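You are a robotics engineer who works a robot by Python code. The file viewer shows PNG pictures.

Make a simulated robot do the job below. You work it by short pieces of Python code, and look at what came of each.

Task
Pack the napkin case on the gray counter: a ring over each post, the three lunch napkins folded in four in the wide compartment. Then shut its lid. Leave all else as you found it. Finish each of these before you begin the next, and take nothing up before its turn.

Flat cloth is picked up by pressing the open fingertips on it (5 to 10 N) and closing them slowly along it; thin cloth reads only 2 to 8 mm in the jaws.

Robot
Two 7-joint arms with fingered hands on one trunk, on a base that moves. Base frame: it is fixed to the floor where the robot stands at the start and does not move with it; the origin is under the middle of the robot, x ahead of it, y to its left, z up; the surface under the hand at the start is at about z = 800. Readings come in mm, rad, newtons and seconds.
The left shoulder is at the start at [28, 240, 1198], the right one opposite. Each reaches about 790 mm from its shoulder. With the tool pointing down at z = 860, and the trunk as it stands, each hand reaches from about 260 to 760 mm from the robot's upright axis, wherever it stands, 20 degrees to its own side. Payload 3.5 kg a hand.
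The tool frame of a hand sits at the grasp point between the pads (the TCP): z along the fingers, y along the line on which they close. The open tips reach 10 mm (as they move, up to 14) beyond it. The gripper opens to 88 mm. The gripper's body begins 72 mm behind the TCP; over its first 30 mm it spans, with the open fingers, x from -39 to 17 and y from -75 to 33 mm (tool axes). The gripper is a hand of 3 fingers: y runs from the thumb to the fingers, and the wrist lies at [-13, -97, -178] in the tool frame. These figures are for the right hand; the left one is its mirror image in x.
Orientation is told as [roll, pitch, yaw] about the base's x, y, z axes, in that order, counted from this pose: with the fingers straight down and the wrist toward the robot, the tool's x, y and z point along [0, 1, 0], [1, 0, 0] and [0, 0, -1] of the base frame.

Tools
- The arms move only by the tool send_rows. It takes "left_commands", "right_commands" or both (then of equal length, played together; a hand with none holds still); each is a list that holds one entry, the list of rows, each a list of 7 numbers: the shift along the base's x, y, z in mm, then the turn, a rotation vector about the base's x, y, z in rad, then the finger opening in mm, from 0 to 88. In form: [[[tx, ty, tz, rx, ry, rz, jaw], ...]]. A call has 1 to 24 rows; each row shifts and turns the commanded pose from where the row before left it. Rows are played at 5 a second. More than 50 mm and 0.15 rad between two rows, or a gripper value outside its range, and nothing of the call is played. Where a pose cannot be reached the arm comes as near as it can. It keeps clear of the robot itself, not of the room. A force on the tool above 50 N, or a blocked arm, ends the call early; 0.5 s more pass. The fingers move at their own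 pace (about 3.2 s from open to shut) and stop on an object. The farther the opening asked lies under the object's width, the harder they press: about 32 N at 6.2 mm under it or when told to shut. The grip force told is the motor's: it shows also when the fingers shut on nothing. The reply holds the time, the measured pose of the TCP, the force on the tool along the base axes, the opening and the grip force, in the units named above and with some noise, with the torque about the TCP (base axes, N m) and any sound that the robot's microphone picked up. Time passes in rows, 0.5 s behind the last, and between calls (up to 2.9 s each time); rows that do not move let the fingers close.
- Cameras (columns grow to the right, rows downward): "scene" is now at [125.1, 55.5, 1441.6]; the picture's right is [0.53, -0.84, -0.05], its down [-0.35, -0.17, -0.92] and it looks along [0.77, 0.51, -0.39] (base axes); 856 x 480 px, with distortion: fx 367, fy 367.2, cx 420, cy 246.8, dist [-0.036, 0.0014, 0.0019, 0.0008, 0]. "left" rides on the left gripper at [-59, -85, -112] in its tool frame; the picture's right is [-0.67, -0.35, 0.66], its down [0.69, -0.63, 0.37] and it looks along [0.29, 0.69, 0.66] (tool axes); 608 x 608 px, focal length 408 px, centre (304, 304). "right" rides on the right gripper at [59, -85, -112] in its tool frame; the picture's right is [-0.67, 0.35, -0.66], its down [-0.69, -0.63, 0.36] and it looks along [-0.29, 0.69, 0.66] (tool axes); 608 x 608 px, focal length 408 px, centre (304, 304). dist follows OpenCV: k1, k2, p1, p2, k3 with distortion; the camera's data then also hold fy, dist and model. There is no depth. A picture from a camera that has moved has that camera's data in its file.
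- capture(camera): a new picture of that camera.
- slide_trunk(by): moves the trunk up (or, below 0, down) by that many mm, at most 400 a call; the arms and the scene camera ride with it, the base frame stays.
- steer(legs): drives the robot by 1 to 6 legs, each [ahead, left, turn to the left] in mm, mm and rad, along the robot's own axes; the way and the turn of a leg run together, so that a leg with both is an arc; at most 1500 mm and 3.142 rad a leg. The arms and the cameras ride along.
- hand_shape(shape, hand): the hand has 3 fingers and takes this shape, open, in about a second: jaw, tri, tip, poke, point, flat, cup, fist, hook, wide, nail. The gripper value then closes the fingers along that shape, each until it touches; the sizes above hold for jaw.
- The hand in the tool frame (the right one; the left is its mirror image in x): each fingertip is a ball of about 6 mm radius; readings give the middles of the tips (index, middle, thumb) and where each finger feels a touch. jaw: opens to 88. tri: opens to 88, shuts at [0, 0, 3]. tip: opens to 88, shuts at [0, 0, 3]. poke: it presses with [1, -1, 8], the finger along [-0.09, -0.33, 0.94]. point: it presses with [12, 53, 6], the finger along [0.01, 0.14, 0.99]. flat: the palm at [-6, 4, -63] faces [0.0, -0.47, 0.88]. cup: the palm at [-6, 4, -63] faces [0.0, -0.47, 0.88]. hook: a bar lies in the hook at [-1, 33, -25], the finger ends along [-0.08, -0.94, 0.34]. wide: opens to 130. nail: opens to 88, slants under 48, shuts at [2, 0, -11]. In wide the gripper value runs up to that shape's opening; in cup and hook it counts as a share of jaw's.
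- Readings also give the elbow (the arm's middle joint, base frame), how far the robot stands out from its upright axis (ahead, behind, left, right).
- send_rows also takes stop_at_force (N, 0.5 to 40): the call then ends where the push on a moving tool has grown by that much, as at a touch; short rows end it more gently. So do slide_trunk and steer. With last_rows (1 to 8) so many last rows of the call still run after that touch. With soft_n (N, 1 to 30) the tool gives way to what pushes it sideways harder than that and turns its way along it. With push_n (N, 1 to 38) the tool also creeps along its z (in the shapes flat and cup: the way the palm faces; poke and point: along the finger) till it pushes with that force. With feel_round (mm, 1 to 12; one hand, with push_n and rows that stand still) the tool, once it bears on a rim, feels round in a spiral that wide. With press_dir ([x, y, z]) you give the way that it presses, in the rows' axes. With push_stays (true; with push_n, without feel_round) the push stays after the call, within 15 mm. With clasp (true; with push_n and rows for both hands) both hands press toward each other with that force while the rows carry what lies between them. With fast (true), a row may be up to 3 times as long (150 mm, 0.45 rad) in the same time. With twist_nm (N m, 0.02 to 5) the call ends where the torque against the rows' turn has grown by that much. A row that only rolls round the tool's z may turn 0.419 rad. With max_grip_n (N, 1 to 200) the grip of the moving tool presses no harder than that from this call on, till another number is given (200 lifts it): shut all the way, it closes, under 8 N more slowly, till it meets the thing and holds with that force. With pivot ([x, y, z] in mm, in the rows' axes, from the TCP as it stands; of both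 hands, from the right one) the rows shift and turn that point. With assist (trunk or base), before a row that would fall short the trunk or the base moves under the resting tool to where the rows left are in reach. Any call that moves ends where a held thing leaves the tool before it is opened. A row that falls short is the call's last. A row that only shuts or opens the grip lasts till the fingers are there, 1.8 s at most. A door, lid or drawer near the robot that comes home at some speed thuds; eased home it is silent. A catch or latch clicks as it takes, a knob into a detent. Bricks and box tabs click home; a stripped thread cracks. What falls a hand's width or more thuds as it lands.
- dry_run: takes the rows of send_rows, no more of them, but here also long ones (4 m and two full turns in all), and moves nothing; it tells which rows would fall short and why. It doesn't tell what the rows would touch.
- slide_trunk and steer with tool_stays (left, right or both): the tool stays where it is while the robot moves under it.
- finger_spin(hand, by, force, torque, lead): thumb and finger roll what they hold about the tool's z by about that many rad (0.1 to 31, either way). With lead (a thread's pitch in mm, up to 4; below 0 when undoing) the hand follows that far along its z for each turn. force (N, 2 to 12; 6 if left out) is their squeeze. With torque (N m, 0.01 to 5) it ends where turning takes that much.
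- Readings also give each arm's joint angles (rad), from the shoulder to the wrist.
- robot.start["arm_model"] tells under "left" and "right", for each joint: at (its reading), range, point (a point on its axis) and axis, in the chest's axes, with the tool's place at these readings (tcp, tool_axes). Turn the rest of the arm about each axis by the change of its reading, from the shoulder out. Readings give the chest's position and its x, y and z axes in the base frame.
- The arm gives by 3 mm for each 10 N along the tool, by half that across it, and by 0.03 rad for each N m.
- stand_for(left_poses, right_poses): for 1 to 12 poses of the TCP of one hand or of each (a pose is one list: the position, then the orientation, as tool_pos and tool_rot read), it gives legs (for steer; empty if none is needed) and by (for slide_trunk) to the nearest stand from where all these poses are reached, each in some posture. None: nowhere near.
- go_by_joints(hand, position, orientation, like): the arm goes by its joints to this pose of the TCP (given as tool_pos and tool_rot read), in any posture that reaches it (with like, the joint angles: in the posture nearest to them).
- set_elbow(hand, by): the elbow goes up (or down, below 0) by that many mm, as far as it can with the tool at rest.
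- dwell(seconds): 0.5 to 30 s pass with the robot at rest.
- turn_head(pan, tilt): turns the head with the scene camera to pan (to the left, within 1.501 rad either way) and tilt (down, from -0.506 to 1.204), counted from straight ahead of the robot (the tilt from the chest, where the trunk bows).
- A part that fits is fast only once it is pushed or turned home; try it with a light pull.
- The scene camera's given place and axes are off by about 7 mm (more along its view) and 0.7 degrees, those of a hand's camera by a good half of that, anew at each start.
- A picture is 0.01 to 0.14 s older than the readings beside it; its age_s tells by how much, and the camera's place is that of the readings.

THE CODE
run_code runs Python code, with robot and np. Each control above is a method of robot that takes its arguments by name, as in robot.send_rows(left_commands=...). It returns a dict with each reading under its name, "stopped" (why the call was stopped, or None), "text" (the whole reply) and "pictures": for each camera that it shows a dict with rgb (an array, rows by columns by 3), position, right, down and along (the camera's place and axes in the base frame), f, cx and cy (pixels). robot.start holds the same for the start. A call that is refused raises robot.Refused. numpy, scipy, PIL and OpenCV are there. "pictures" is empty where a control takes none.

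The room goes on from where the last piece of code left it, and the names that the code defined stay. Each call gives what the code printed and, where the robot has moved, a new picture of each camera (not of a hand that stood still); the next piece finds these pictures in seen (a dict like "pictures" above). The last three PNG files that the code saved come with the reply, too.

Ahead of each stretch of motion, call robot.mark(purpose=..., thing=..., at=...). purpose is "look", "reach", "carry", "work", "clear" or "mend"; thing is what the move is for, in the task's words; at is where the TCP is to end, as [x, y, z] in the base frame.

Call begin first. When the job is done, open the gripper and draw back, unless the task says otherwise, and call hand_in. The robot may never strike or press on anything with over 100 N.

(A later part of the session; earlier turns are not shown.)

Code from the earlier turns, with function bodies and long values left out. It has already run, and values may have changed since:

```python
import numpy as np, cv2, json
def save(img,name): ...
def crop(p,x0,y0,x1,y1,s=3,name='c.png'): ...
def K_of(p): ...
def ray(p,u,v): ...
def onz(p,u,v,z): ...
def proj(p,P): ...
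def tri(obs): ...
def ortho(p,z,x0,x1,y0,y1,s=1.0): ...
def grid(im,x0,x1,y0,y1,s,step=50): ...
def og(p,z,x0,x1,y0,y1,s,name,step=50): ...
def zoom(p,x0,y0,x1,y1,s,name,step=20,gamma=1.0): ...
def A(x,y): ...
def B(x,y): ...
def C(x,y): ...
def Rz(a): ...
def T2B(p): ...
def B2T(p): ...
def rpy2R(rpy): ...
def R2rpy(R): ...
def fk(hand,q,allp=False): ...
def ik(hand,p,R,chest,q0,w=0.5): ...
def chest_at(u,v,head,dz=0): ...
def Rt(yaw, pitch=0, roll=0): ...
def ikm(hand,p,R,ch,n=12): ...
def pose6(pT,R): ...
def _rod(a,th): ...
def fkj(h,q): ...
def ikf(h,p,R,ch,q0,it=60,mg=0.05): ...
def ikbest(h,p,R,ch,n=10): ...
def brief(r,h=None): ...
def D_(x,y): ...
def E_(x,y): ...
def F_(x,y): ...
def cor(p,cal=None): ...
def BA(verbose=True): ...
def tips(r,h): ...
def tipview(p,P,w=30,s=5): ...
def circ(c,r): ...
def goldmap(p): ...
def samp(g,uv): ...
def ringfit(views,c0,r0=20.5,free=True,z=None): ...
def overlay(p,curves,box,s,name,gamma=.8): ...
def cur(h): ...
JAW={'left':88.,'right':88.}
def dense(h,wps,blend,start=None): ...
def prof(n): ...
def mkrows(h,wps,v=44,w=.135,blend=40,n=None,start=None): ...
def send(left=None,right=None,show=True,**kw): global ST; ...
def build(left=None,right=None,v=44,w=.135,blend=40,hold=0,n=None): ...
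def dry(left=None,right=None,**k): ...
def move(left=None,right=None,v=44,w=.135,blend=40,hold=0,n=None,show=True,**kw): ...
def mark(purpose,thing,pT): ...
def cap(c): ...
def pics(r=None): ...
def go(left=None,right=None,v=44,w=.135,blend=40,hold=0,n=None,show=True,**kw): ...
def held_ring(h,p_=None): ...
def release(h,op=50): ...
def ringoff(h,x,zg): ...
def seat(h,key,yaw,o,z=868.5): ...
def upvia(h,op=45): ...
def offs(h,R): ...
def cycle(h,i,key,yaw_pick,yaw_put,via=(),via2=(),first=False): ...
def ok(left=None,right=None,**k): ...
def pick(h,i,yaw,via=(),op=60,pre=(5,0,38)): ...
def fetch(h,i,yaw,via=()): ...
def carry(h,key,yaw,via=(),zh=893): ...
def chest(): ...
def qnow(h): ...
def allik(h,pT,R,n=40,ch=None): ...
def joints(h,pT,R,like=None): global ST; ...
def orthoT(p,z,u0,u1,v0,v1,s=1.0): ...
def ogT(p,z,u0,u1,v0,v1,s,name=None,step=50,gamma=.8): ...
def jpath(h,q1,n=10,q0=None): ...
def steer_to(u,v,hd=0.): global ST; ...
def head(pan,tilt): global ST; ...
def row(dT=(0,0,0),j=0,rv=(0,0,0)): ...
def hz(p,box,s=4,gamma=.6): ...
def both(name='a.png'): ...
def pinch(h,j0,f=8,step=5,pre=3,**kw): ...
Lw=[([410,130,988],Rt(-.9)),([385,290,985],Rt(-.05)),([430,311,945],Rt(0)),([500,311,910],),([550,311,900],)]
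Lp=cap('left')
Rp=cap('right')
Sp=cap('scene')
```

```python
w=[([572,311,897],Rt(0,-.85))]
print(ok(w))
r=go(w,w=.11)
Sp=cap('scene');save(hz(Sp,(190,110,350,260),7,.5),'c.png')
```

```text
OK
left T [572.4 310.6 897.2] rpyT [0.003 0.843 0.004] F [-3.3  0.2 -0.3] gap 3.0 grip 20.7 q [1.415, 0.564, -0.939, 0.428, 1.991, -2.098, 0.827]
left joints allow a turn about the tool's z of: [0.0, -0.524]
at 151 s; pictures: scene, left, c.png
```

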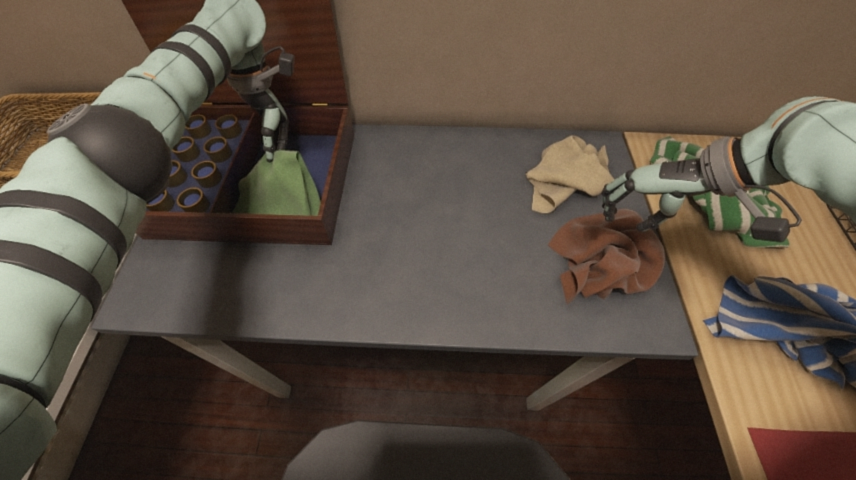

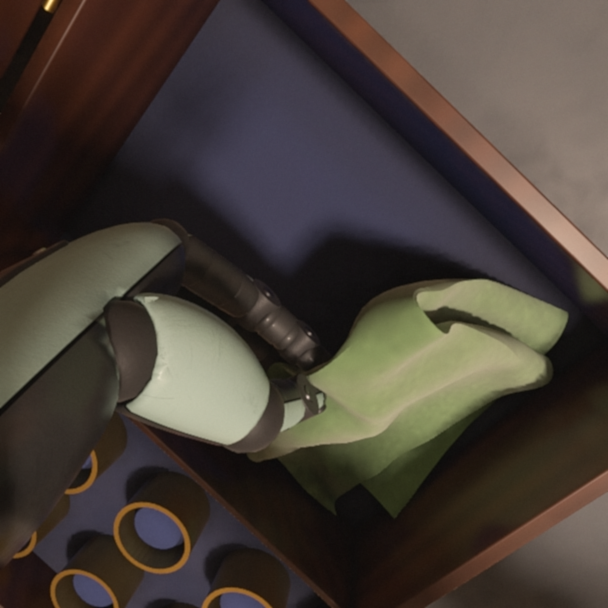

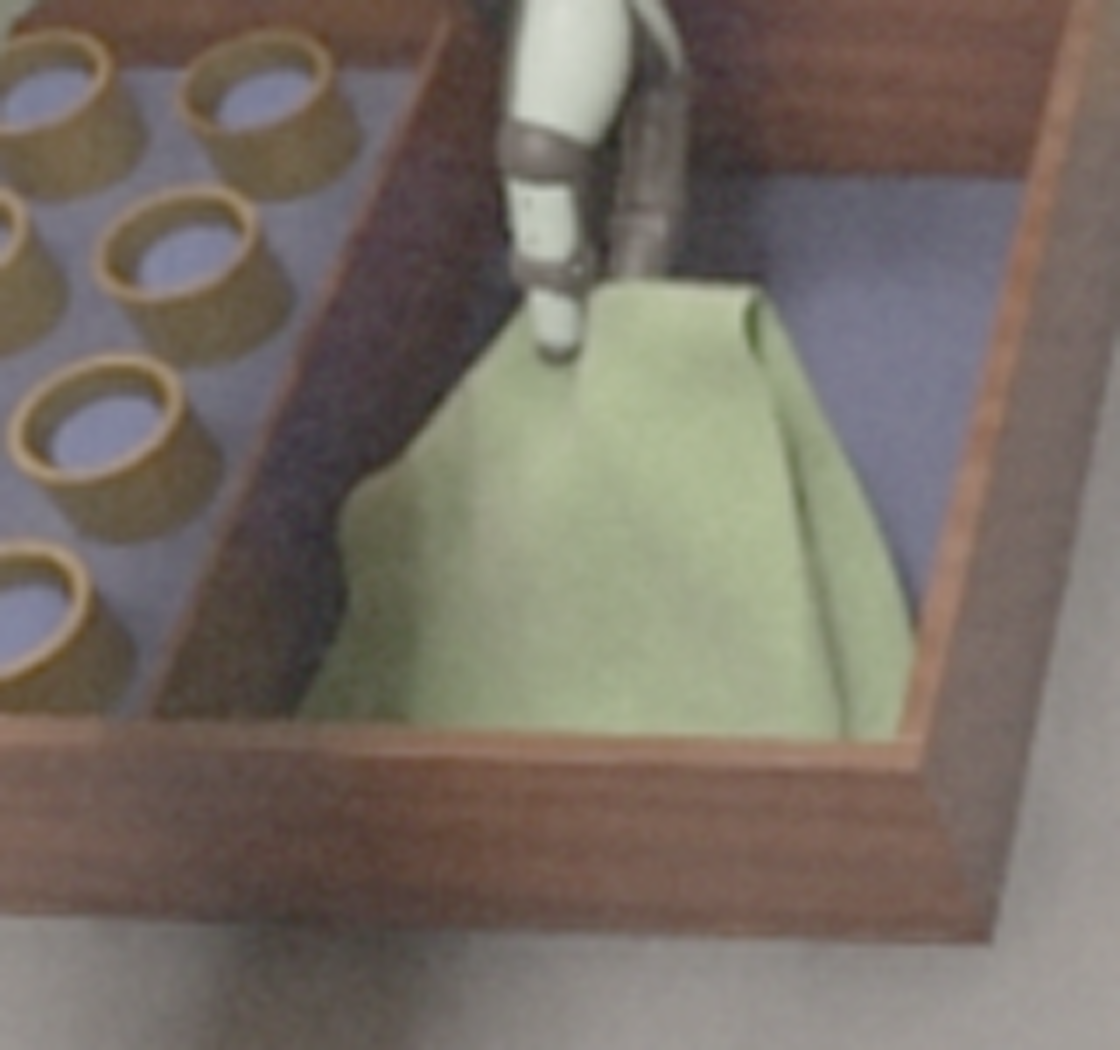

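```python
w=[([600,311,865],Rt(0,-.55)),([628,311,832],Rt(0,-.45))]
print(ok(w))
r=go(w,v=18,w=.1)
Sp=cap('scene');save(hz(Sp,(190,110,350,260),7,.5),'c.png')
```

```text
OK
left T [627.7 312.1 832.2] rpyT [ 0.003  0.45  -0.004] F [-3.3  0.3 -0.4] gap 2.6 grip 20.7 q [1.258, 0.63, -0.927, 0.66, 1.618, -1.494, 0.66]
left joints allow a turn about the tool's z of: [0.349, -0.698]
at 153 s; pictures: scene, left, c.png
```

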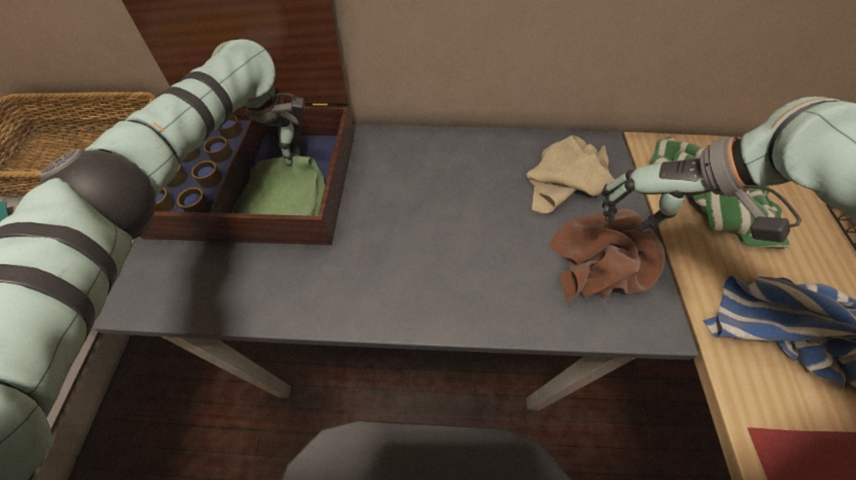

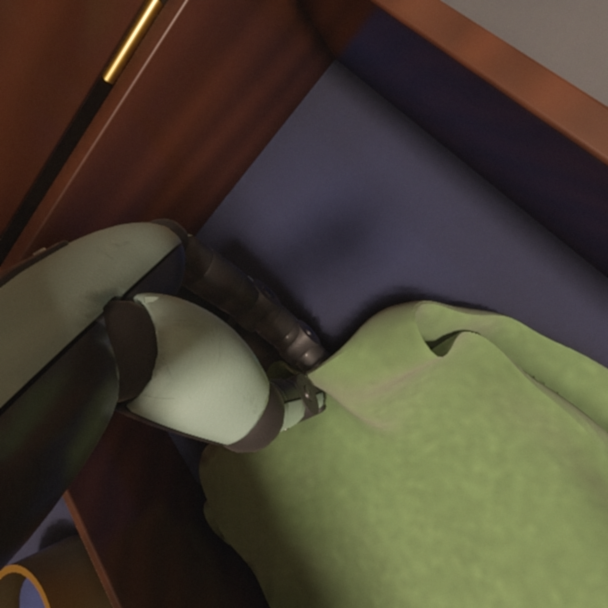

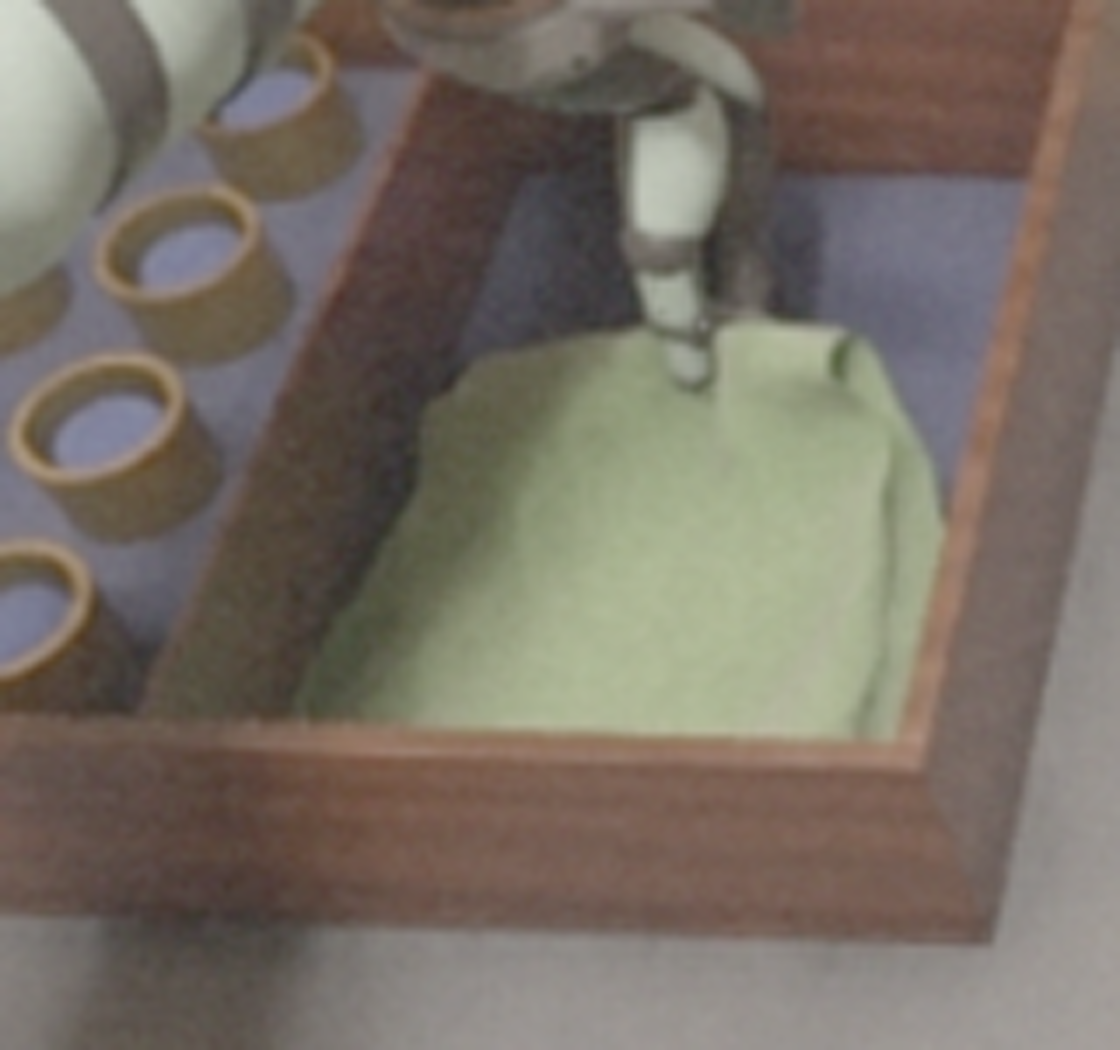

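```python
w=[([668,311,827],Rt(0,-.3))]
print(ok(w))
r=go(w,v=18,w=.1)
mark('clear','green napkin',[620,311,920])
rows=[row(j=12),row((0,0,1),22),row((1,0,10),22),row((-2,0,25),22,(0,-.08,0)),row((-15,0,30),22,(0,-.11,0)),row((-30,0,25),22,(0,-.11,0))]
print(robot.dry_run(left_commands=[rows])['text'][:60])
r=send(left=rows)
Sp=cap('scene');save(hz(Sp,(190,110,350,260),7,.5),'c.png')
```

```text
OK
left T [668.6 310.5 826.8] rpyT [-0.003  0.302  0.002] F [-2.3  0.4 -1.4] gap 2.6 grip 20.2 q [1.318, 0.52, -0.913, 0.405, 1.522, -1.246, 0.457]
left joints allow a turn about the tool's z of: [0.0, -0.524]
every row is in reach
left fingertips at the last pose, as n
left T [622.3 310.3 917.9] rpyT [ 0.002 -0.009 -0.002] F [-1.8  0.7 -1.4] gap 22.6 grip 0.1 q [1.115, 1.028, -0.922, 1.48, 1.285, -1.244, 1.086]
left joints allow a turn about the tool's z of: [1.396, -1.92]
at 157 s; pictures: scene, left, c.png
```

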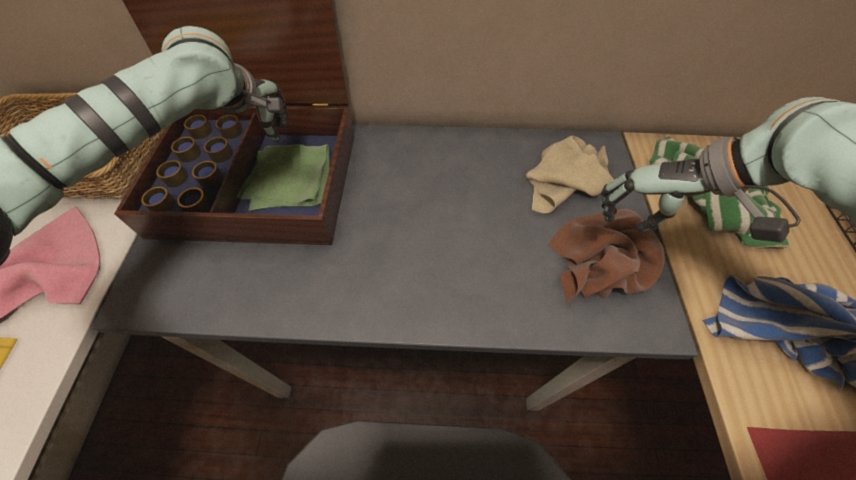

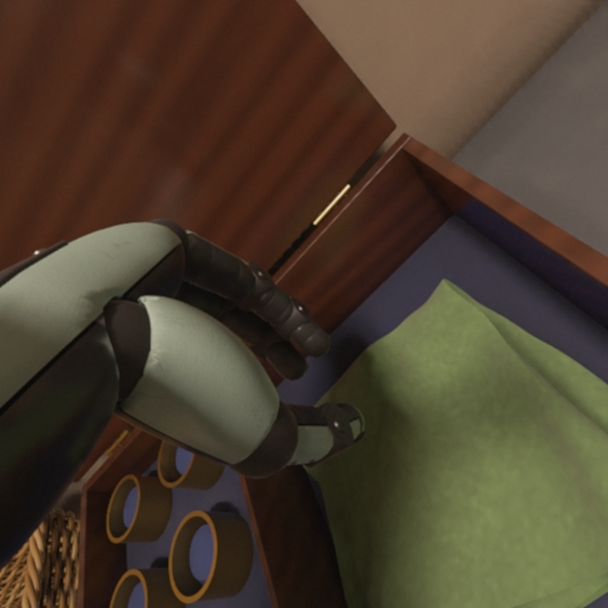

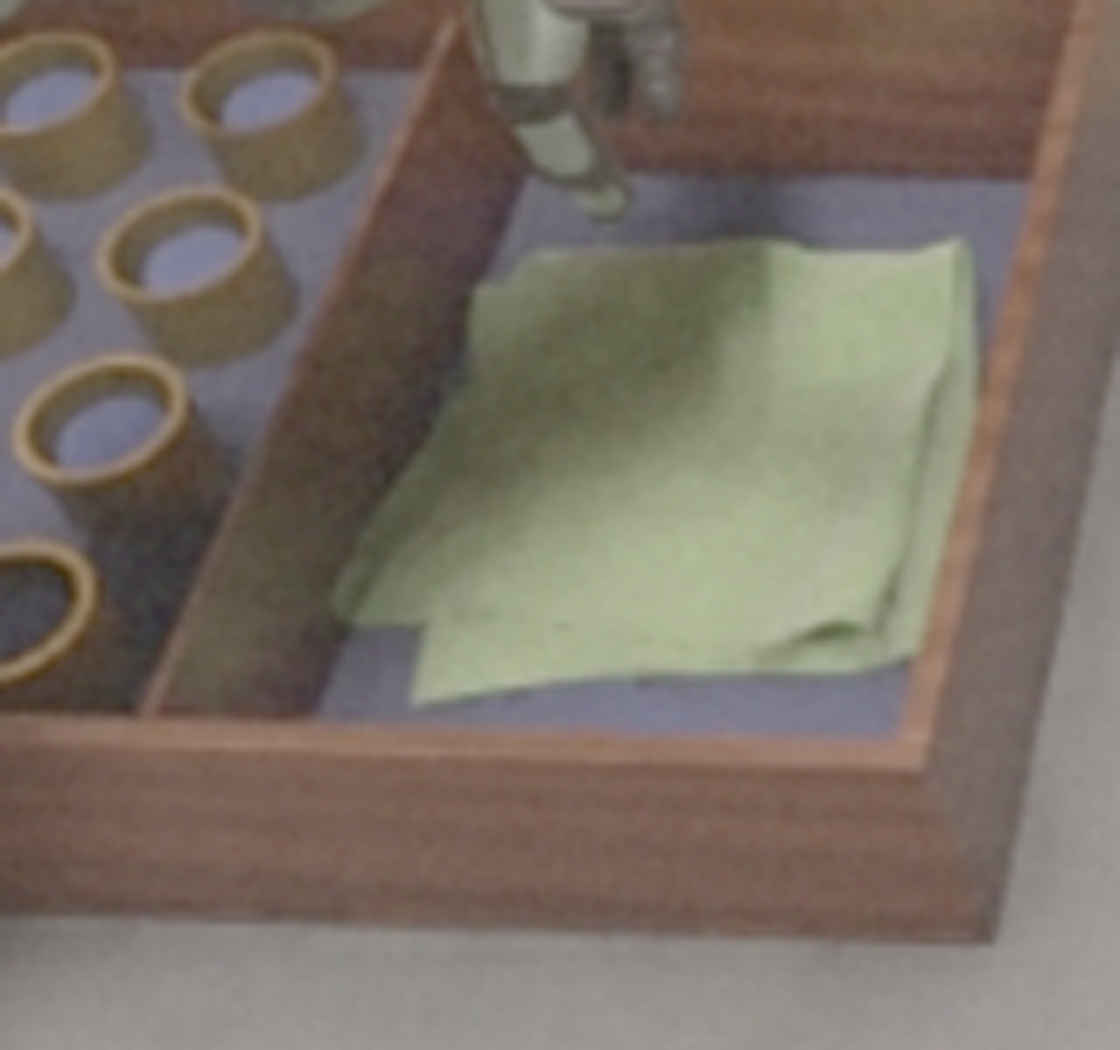

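```python
Lp=cap('left');Rp=cap('right')
a=ogT(Sp,812,450,750,190,430,3,None,gamma=.55);b=ogT(Lp,812,450,750,190,430,3,None,gamma=.55)
save(np.hstack([a,b]),'a.png')
save(hz(Rp,(0,290,480,608),2.6,.6),'b.png')
save(hz(Sp,(515,120,680,315),6,.6),'c.png')
```

```text
at 157 s; pictures: a.png, b.png, c.png
```

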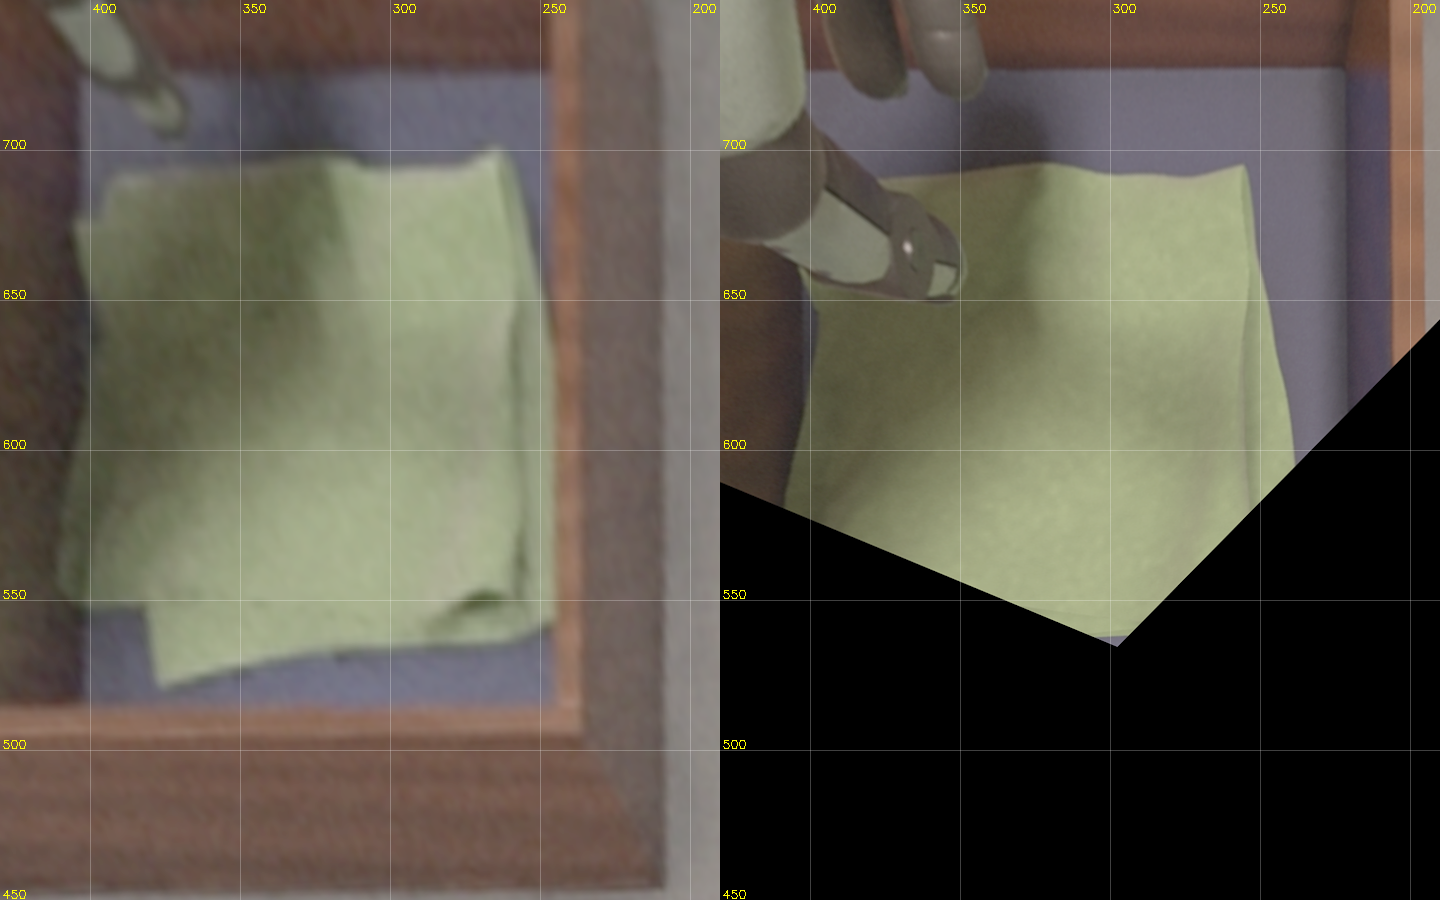

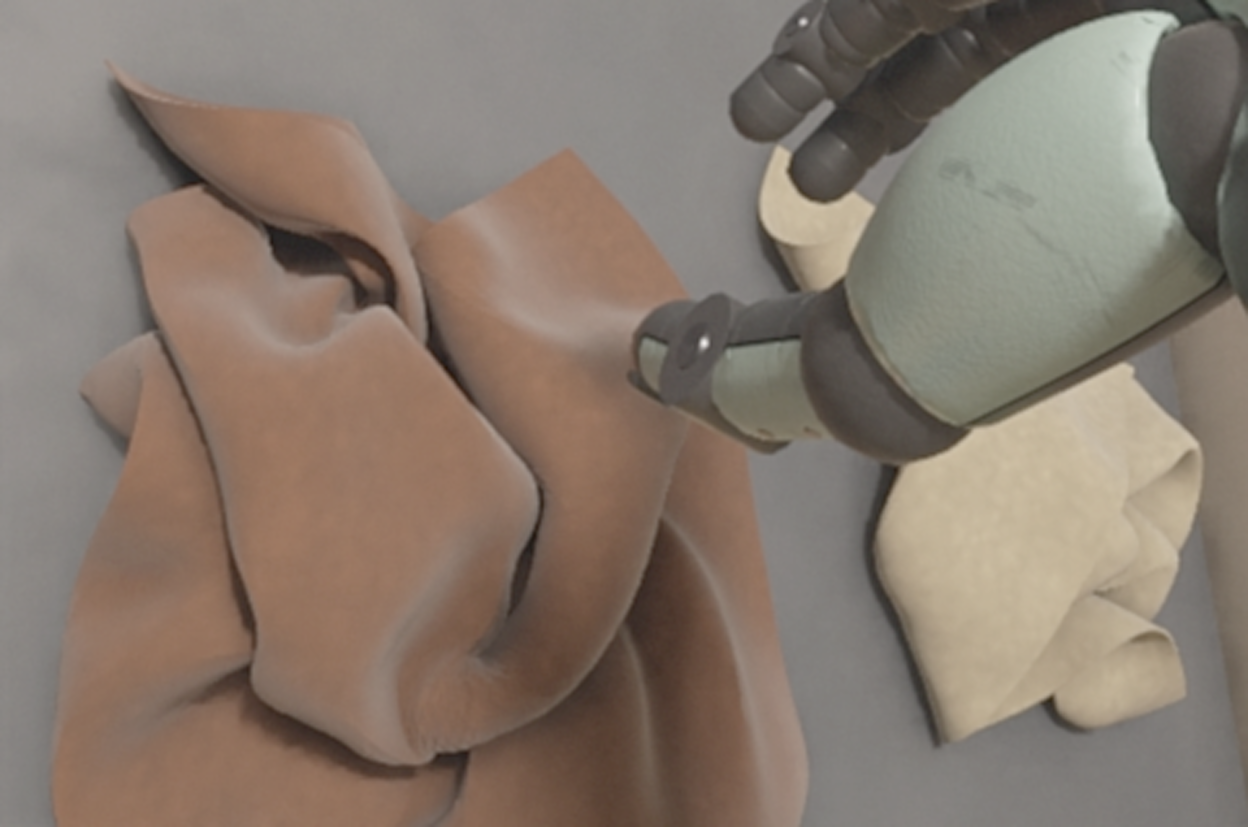

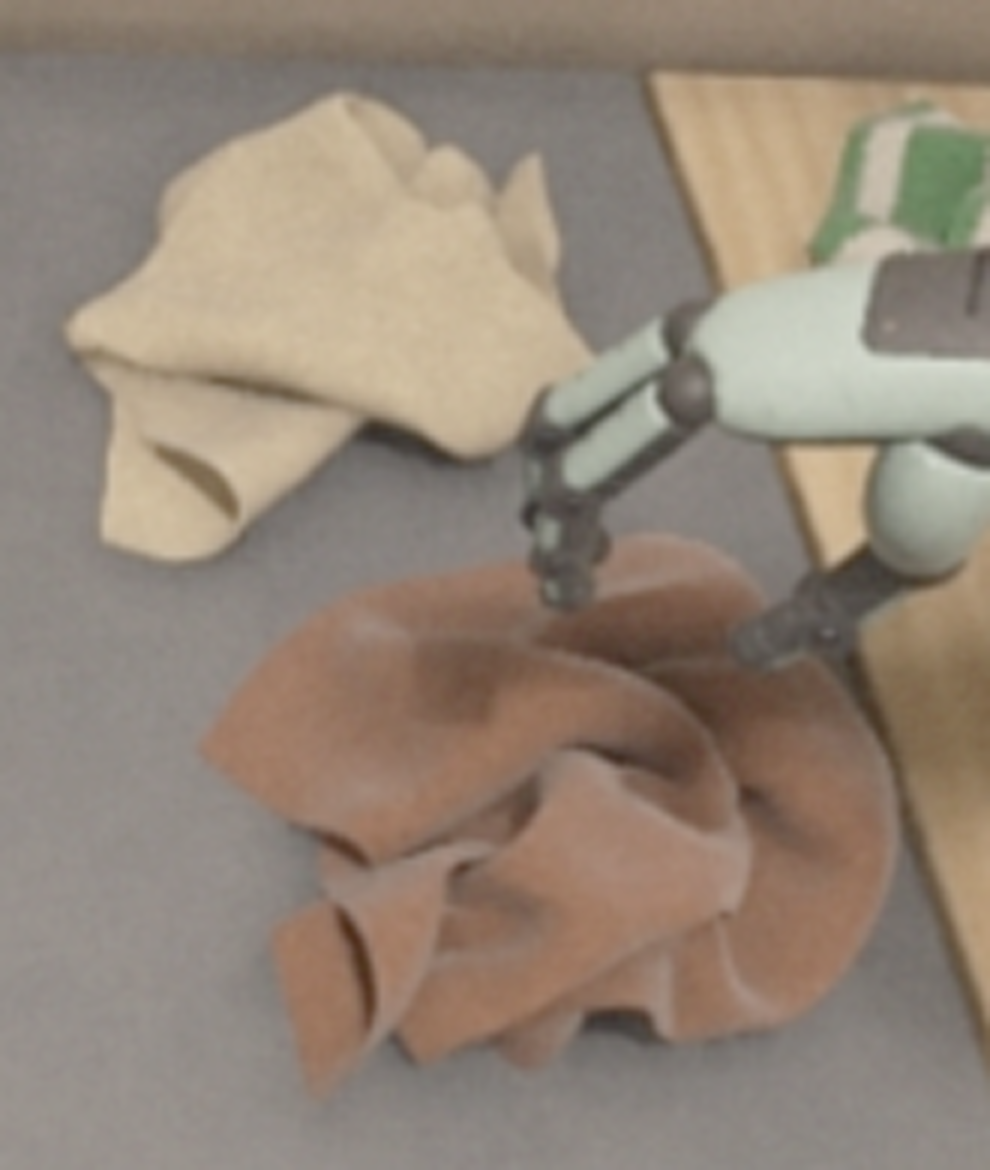

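```python
mark('clear','green napkin',[500,330,935])
r=go([([500,330,935],Rt(-.15),30)])
Lp=cap('left');Sp=cap('scene')
a=ogT(Sp,812,450,750,190,430,3,None,gamma=.55);b=ogT(Lp,812,450,750,190,430,3,None,gamma=.55)
save(np.hstack([a,b]),'a.png');save(hz(Lp,(280,180,608,560),3,.5),'b.png')
```

```text
left T [500.  330.7 935. ] rpyT [-0.002  0.007 -0.143] F [-2.9 -2.1 -0.1] gap 30.7 grip 0.2 q [0.897, 1.41, -0.838, 2.009, 1.354, -1.169, 1.121]
left joints allow a turn about the tool's z of: [2.094, -1.222]
at 158 s; pictures: scene, left, a.png, b.png
```

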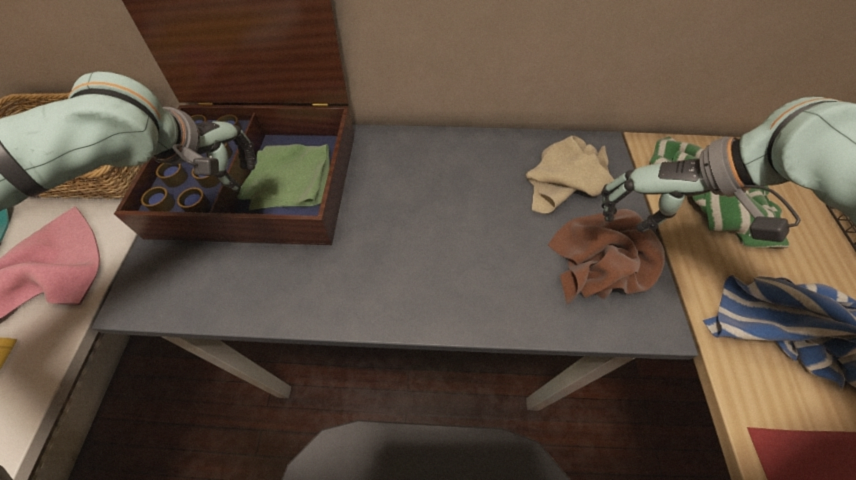

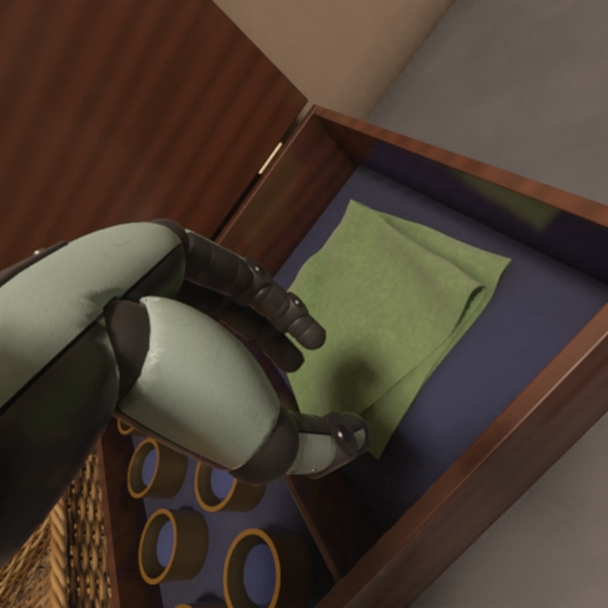

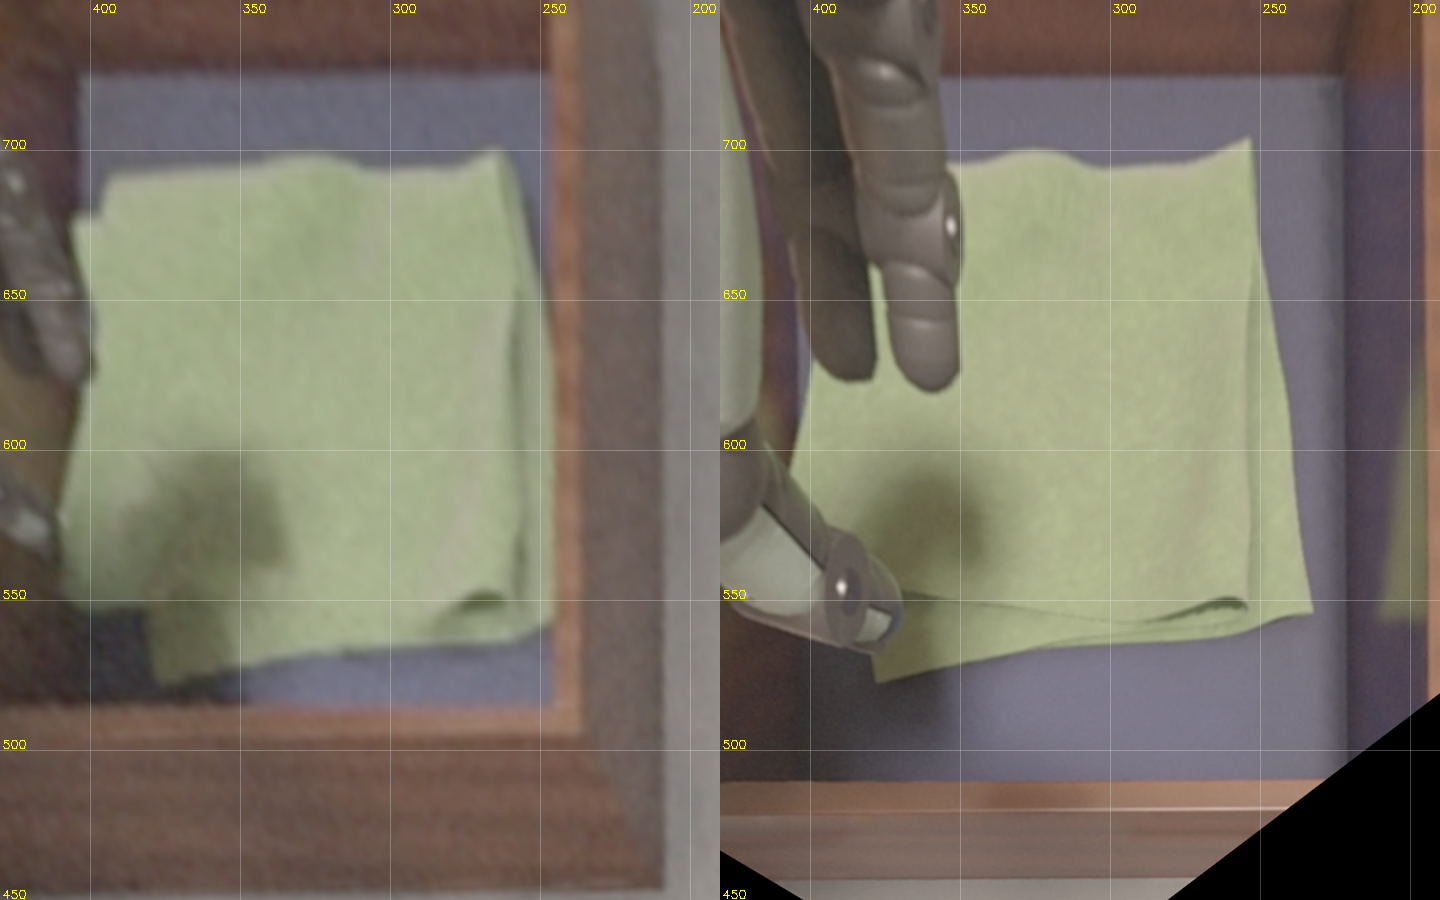

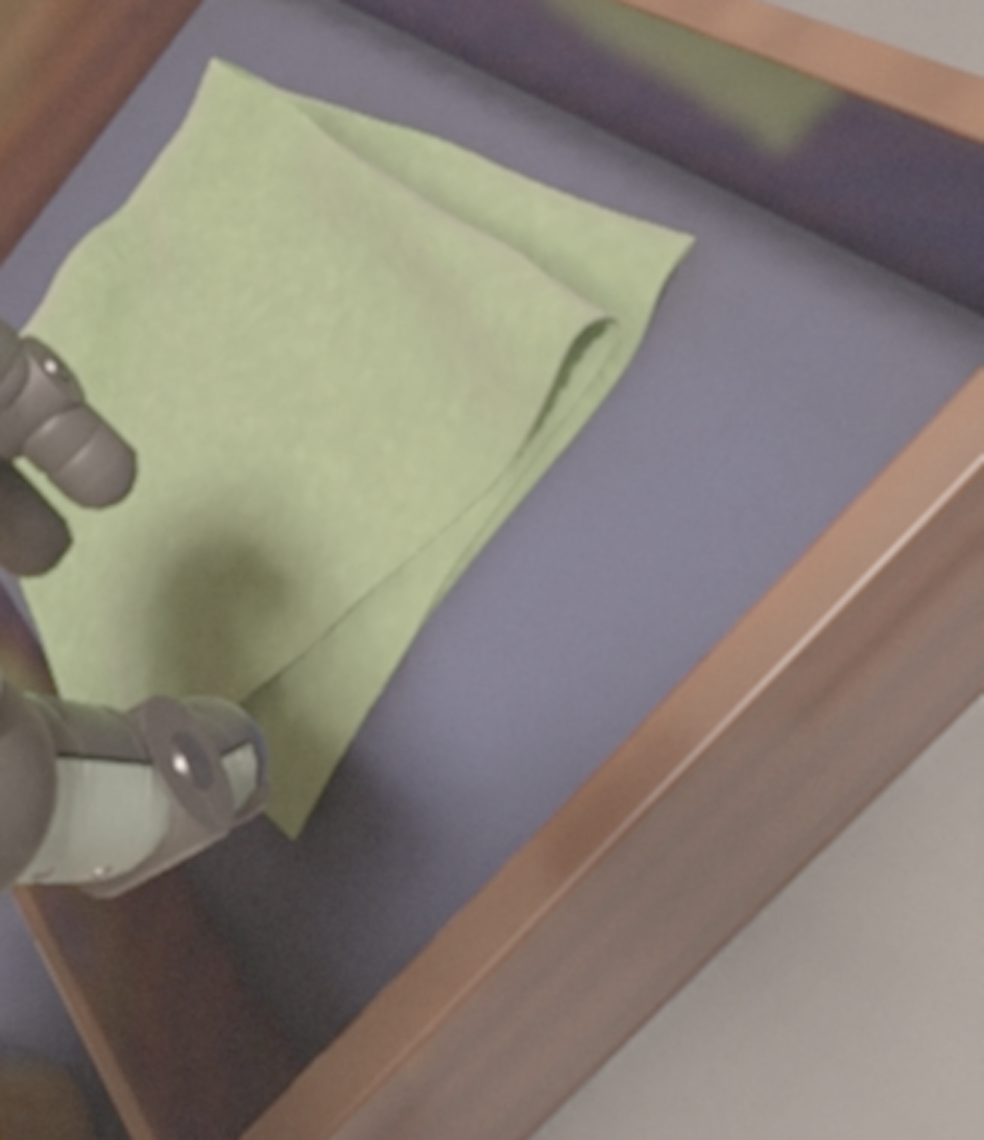

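```python
Rq=Rt(1.15)
tipo=B2T(Rq@np.array([-12,53,6.]))
tp=np.array([562,396,809.5])
w=[(tp-tipo+[-10,-12,85],Rq),(tp-tipo+[0,-1,25],),(tp-tipo+[0,0,4],)]
print(tp-tipo,ok(w+[(tp-tipo+[-16,-12,0],)]))
mark('mend','green napkin',tp-tipo)
ST=robot.hand_shape(shape='point',hand='left');print(ST['text'])
```

```text
[529.39699835 352.52536046 815.5       ] OK
t: 159.7
left_tool_pos: [346.6, 488.9, 935.1]
left_tool_rot: [-0.002, 0.009, 0.227]
left_wrist_force: [-1.9, -2.9, 0.2]
left_moment: [0.44, -0.35, 0.46]
left_finger_gap: 0.0
left_finger_force: 0.0
left_shape: point
left_fingertips: [[-12.2, 55.1, -1.6], [8.1, -6.0, -43.6], [-15.8, 28.3, -23.1]]
left_joint angles: [0.899, 1.41, -0.838, 2.007, 1.36, -1.169, 1.119]
left_elbow: [-22.0, 570.0, 1141.0]
right_tool_pos: [495.3, -59.4, 935.1]
right_tool_rot: [0.005, 0.0, 1.468]
right_wrist_force: [1.5, 0.3, 0.4]
right_moment: [0.0, 0.2, 0.2]
right_finger_gap: 28.1
right_finger_force: 0.0
right_shape: jaw
right_fingertips: [[4.8, 21.2, 3.1], [-8.8, 19.8, 4.0], [0.3, -23.3, 3.0]]
right_joint angles: [0.632, 1.318, -0.48, 1.957, 2.025, -1.248, -0.138]
right_elbow: [330.0, -391.0, 1097.0]
trunk travel left (down, up): [-233.0, 221.0]
robot x, y, heading: [-17.3, 22.0, 0.372]
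stands out: [570.0, 240.0, 580.0, 580.0]
chest position: [-9.3, 27.5, 1158.3]
chest axes: [[0.9238, 0.3597, -0.1314], [-0.3628, 0.9319, 0.0], [0.1224, 0.0476, 0.9913]]
head pan, tilt: [0.051, 0.878]
at 160 s; pictures: scene, left
```

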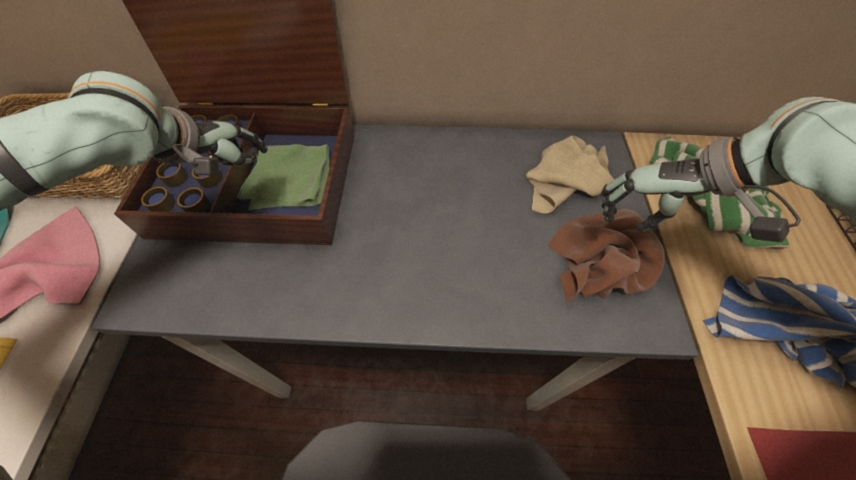

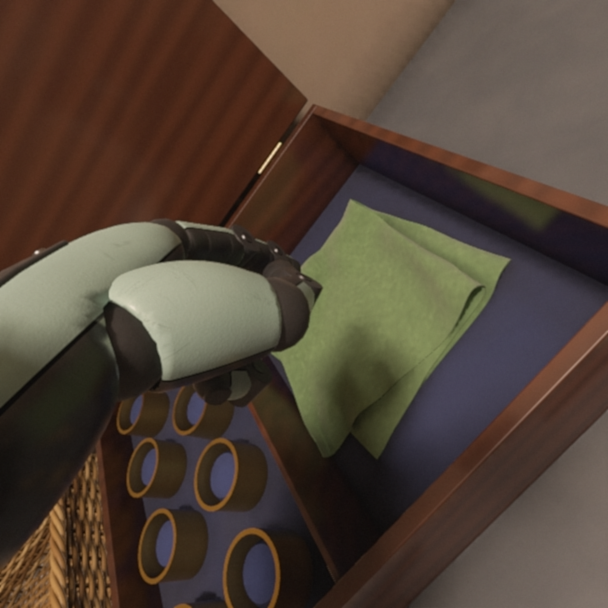

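```python
pics();Lq=seen['left'];ogT(Lq,810,500,720,220,430,4,'a.png',step=20,gamma=.5)
JAW['left']=0.
tipo=B2T(Rq@np.array([-12.2,54,4.5]))
w=[(tp-tipo+[-10,-14,85],Rq),(tp-tipo+[0,-3,30],),(tp-tipo+[0,-2,7],)]
r=go(w,v=30,blend=20,stop_at_force=None) if False else go(w,v=30,blend=20)
print(r['left_fingertips'],B2T(tips(r,'left')[0]))
```

```text
left T [528.6 349.8 820.5] rpyT [-0.002 -0.002  1.145] F [-2.3 -1.3 -0.2] gap 80.7 grip 0.2 q [1.028, 0.955, -1.115, 1.614, 1.346, -2.032, 2.71]
left joints allow a turn about the tool's z of: [1.571, -0.175]
[[-11.2, 53.2, 0.5], [7.5, -5.4, -49.5], [-14.7, 25.6, -21.9]] [560.7169933  393.65677104 820.12880187]
at 163 s; pictures: scene, left, a.png
```

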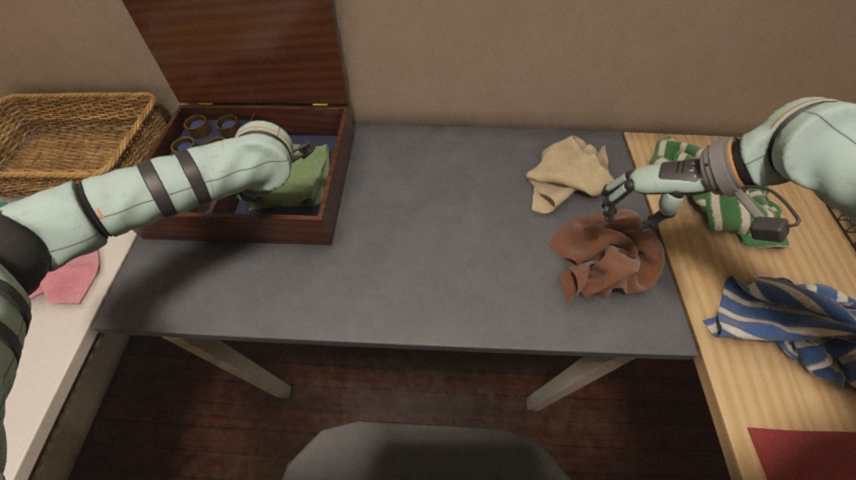

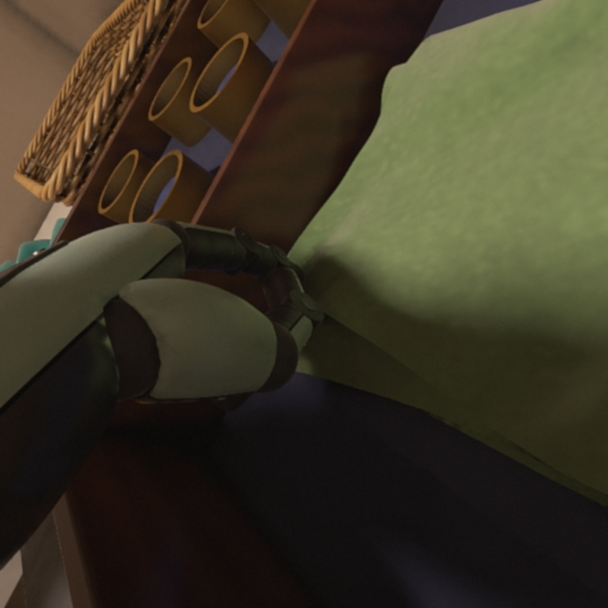

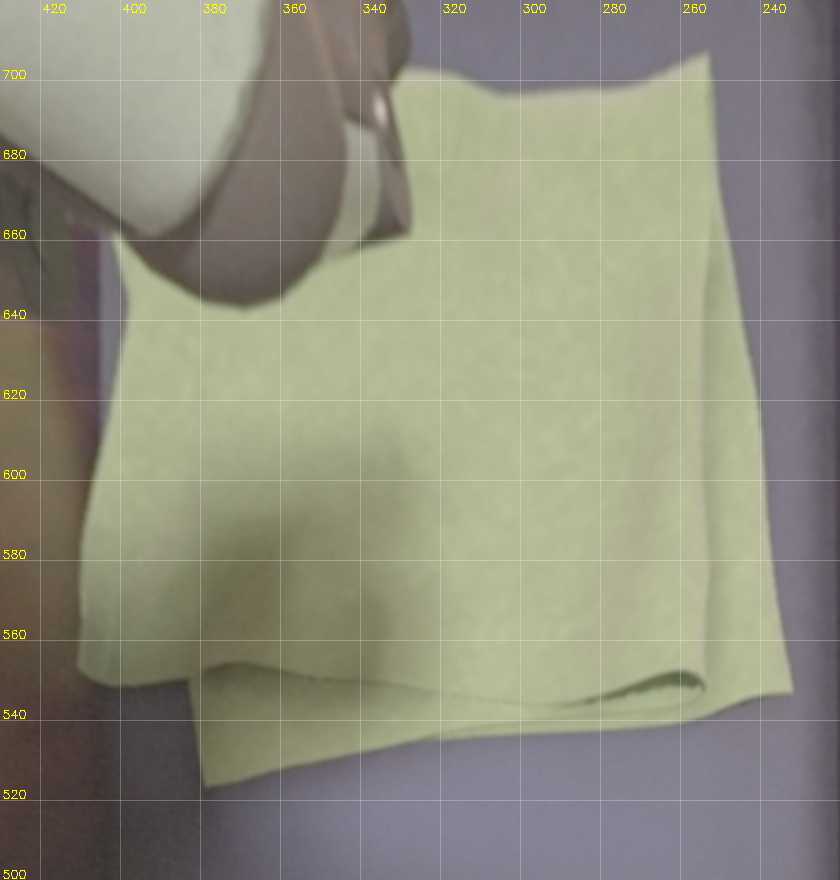

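```python
r=send(left=[row((2,1.5,-4))]+[row()]*2+[row((-4.5,-3.5,0))]*4,push_n=5)
print(r['left_fingertips'],B2T(tips(r,'left')[0]))
mark('clear','green napkin',[490,320,935])
r=go([(cur('left')[0]+[0,-2,40],),([495,315,930],Rt(.3))],v=36)
Lp=cap('left');Sp=cap('scene')
a=ogT(Sp,810,500,720,220,430,3.3,None,step=20,gamma=.55);b=ogT(Lp,810,500,720,220,430,3.3,None,step=20,gamma=.55)
save(np.hstack([a,b]),'a.png')
```

```text
left T [514.2 339.3 810.2] rpyT [-0.009 -0.017  1.143] F [1.2 0.9 7. ] gap 0.0 grip 0.2 q [1.002, 0.944, -1.134, 1.665, 1.33, -2.068, 2.789]
left joints allow a turn about the tool's z of: [1.571, -0.175]
[[-11.6, 56.3, -1.1], [7.5, -5.4, -49.5], [-14.7, 25.6, -21.9]] [548.05932443 385.70861371 812.36123392]
left T [494.7 313.7 926.6] rpyT [0.007 0.014 0.304] F [-2.2  0.3 -0.9] gap 80.7 grip 0.0 q [0.993, 1.278, -0.925, 2.075, 1.297, -1.646, 1.864]
left joints allow a turn about the tool's z of: [2.618, -0.698]
at 167 s; pictures: scene, left, a.png
```

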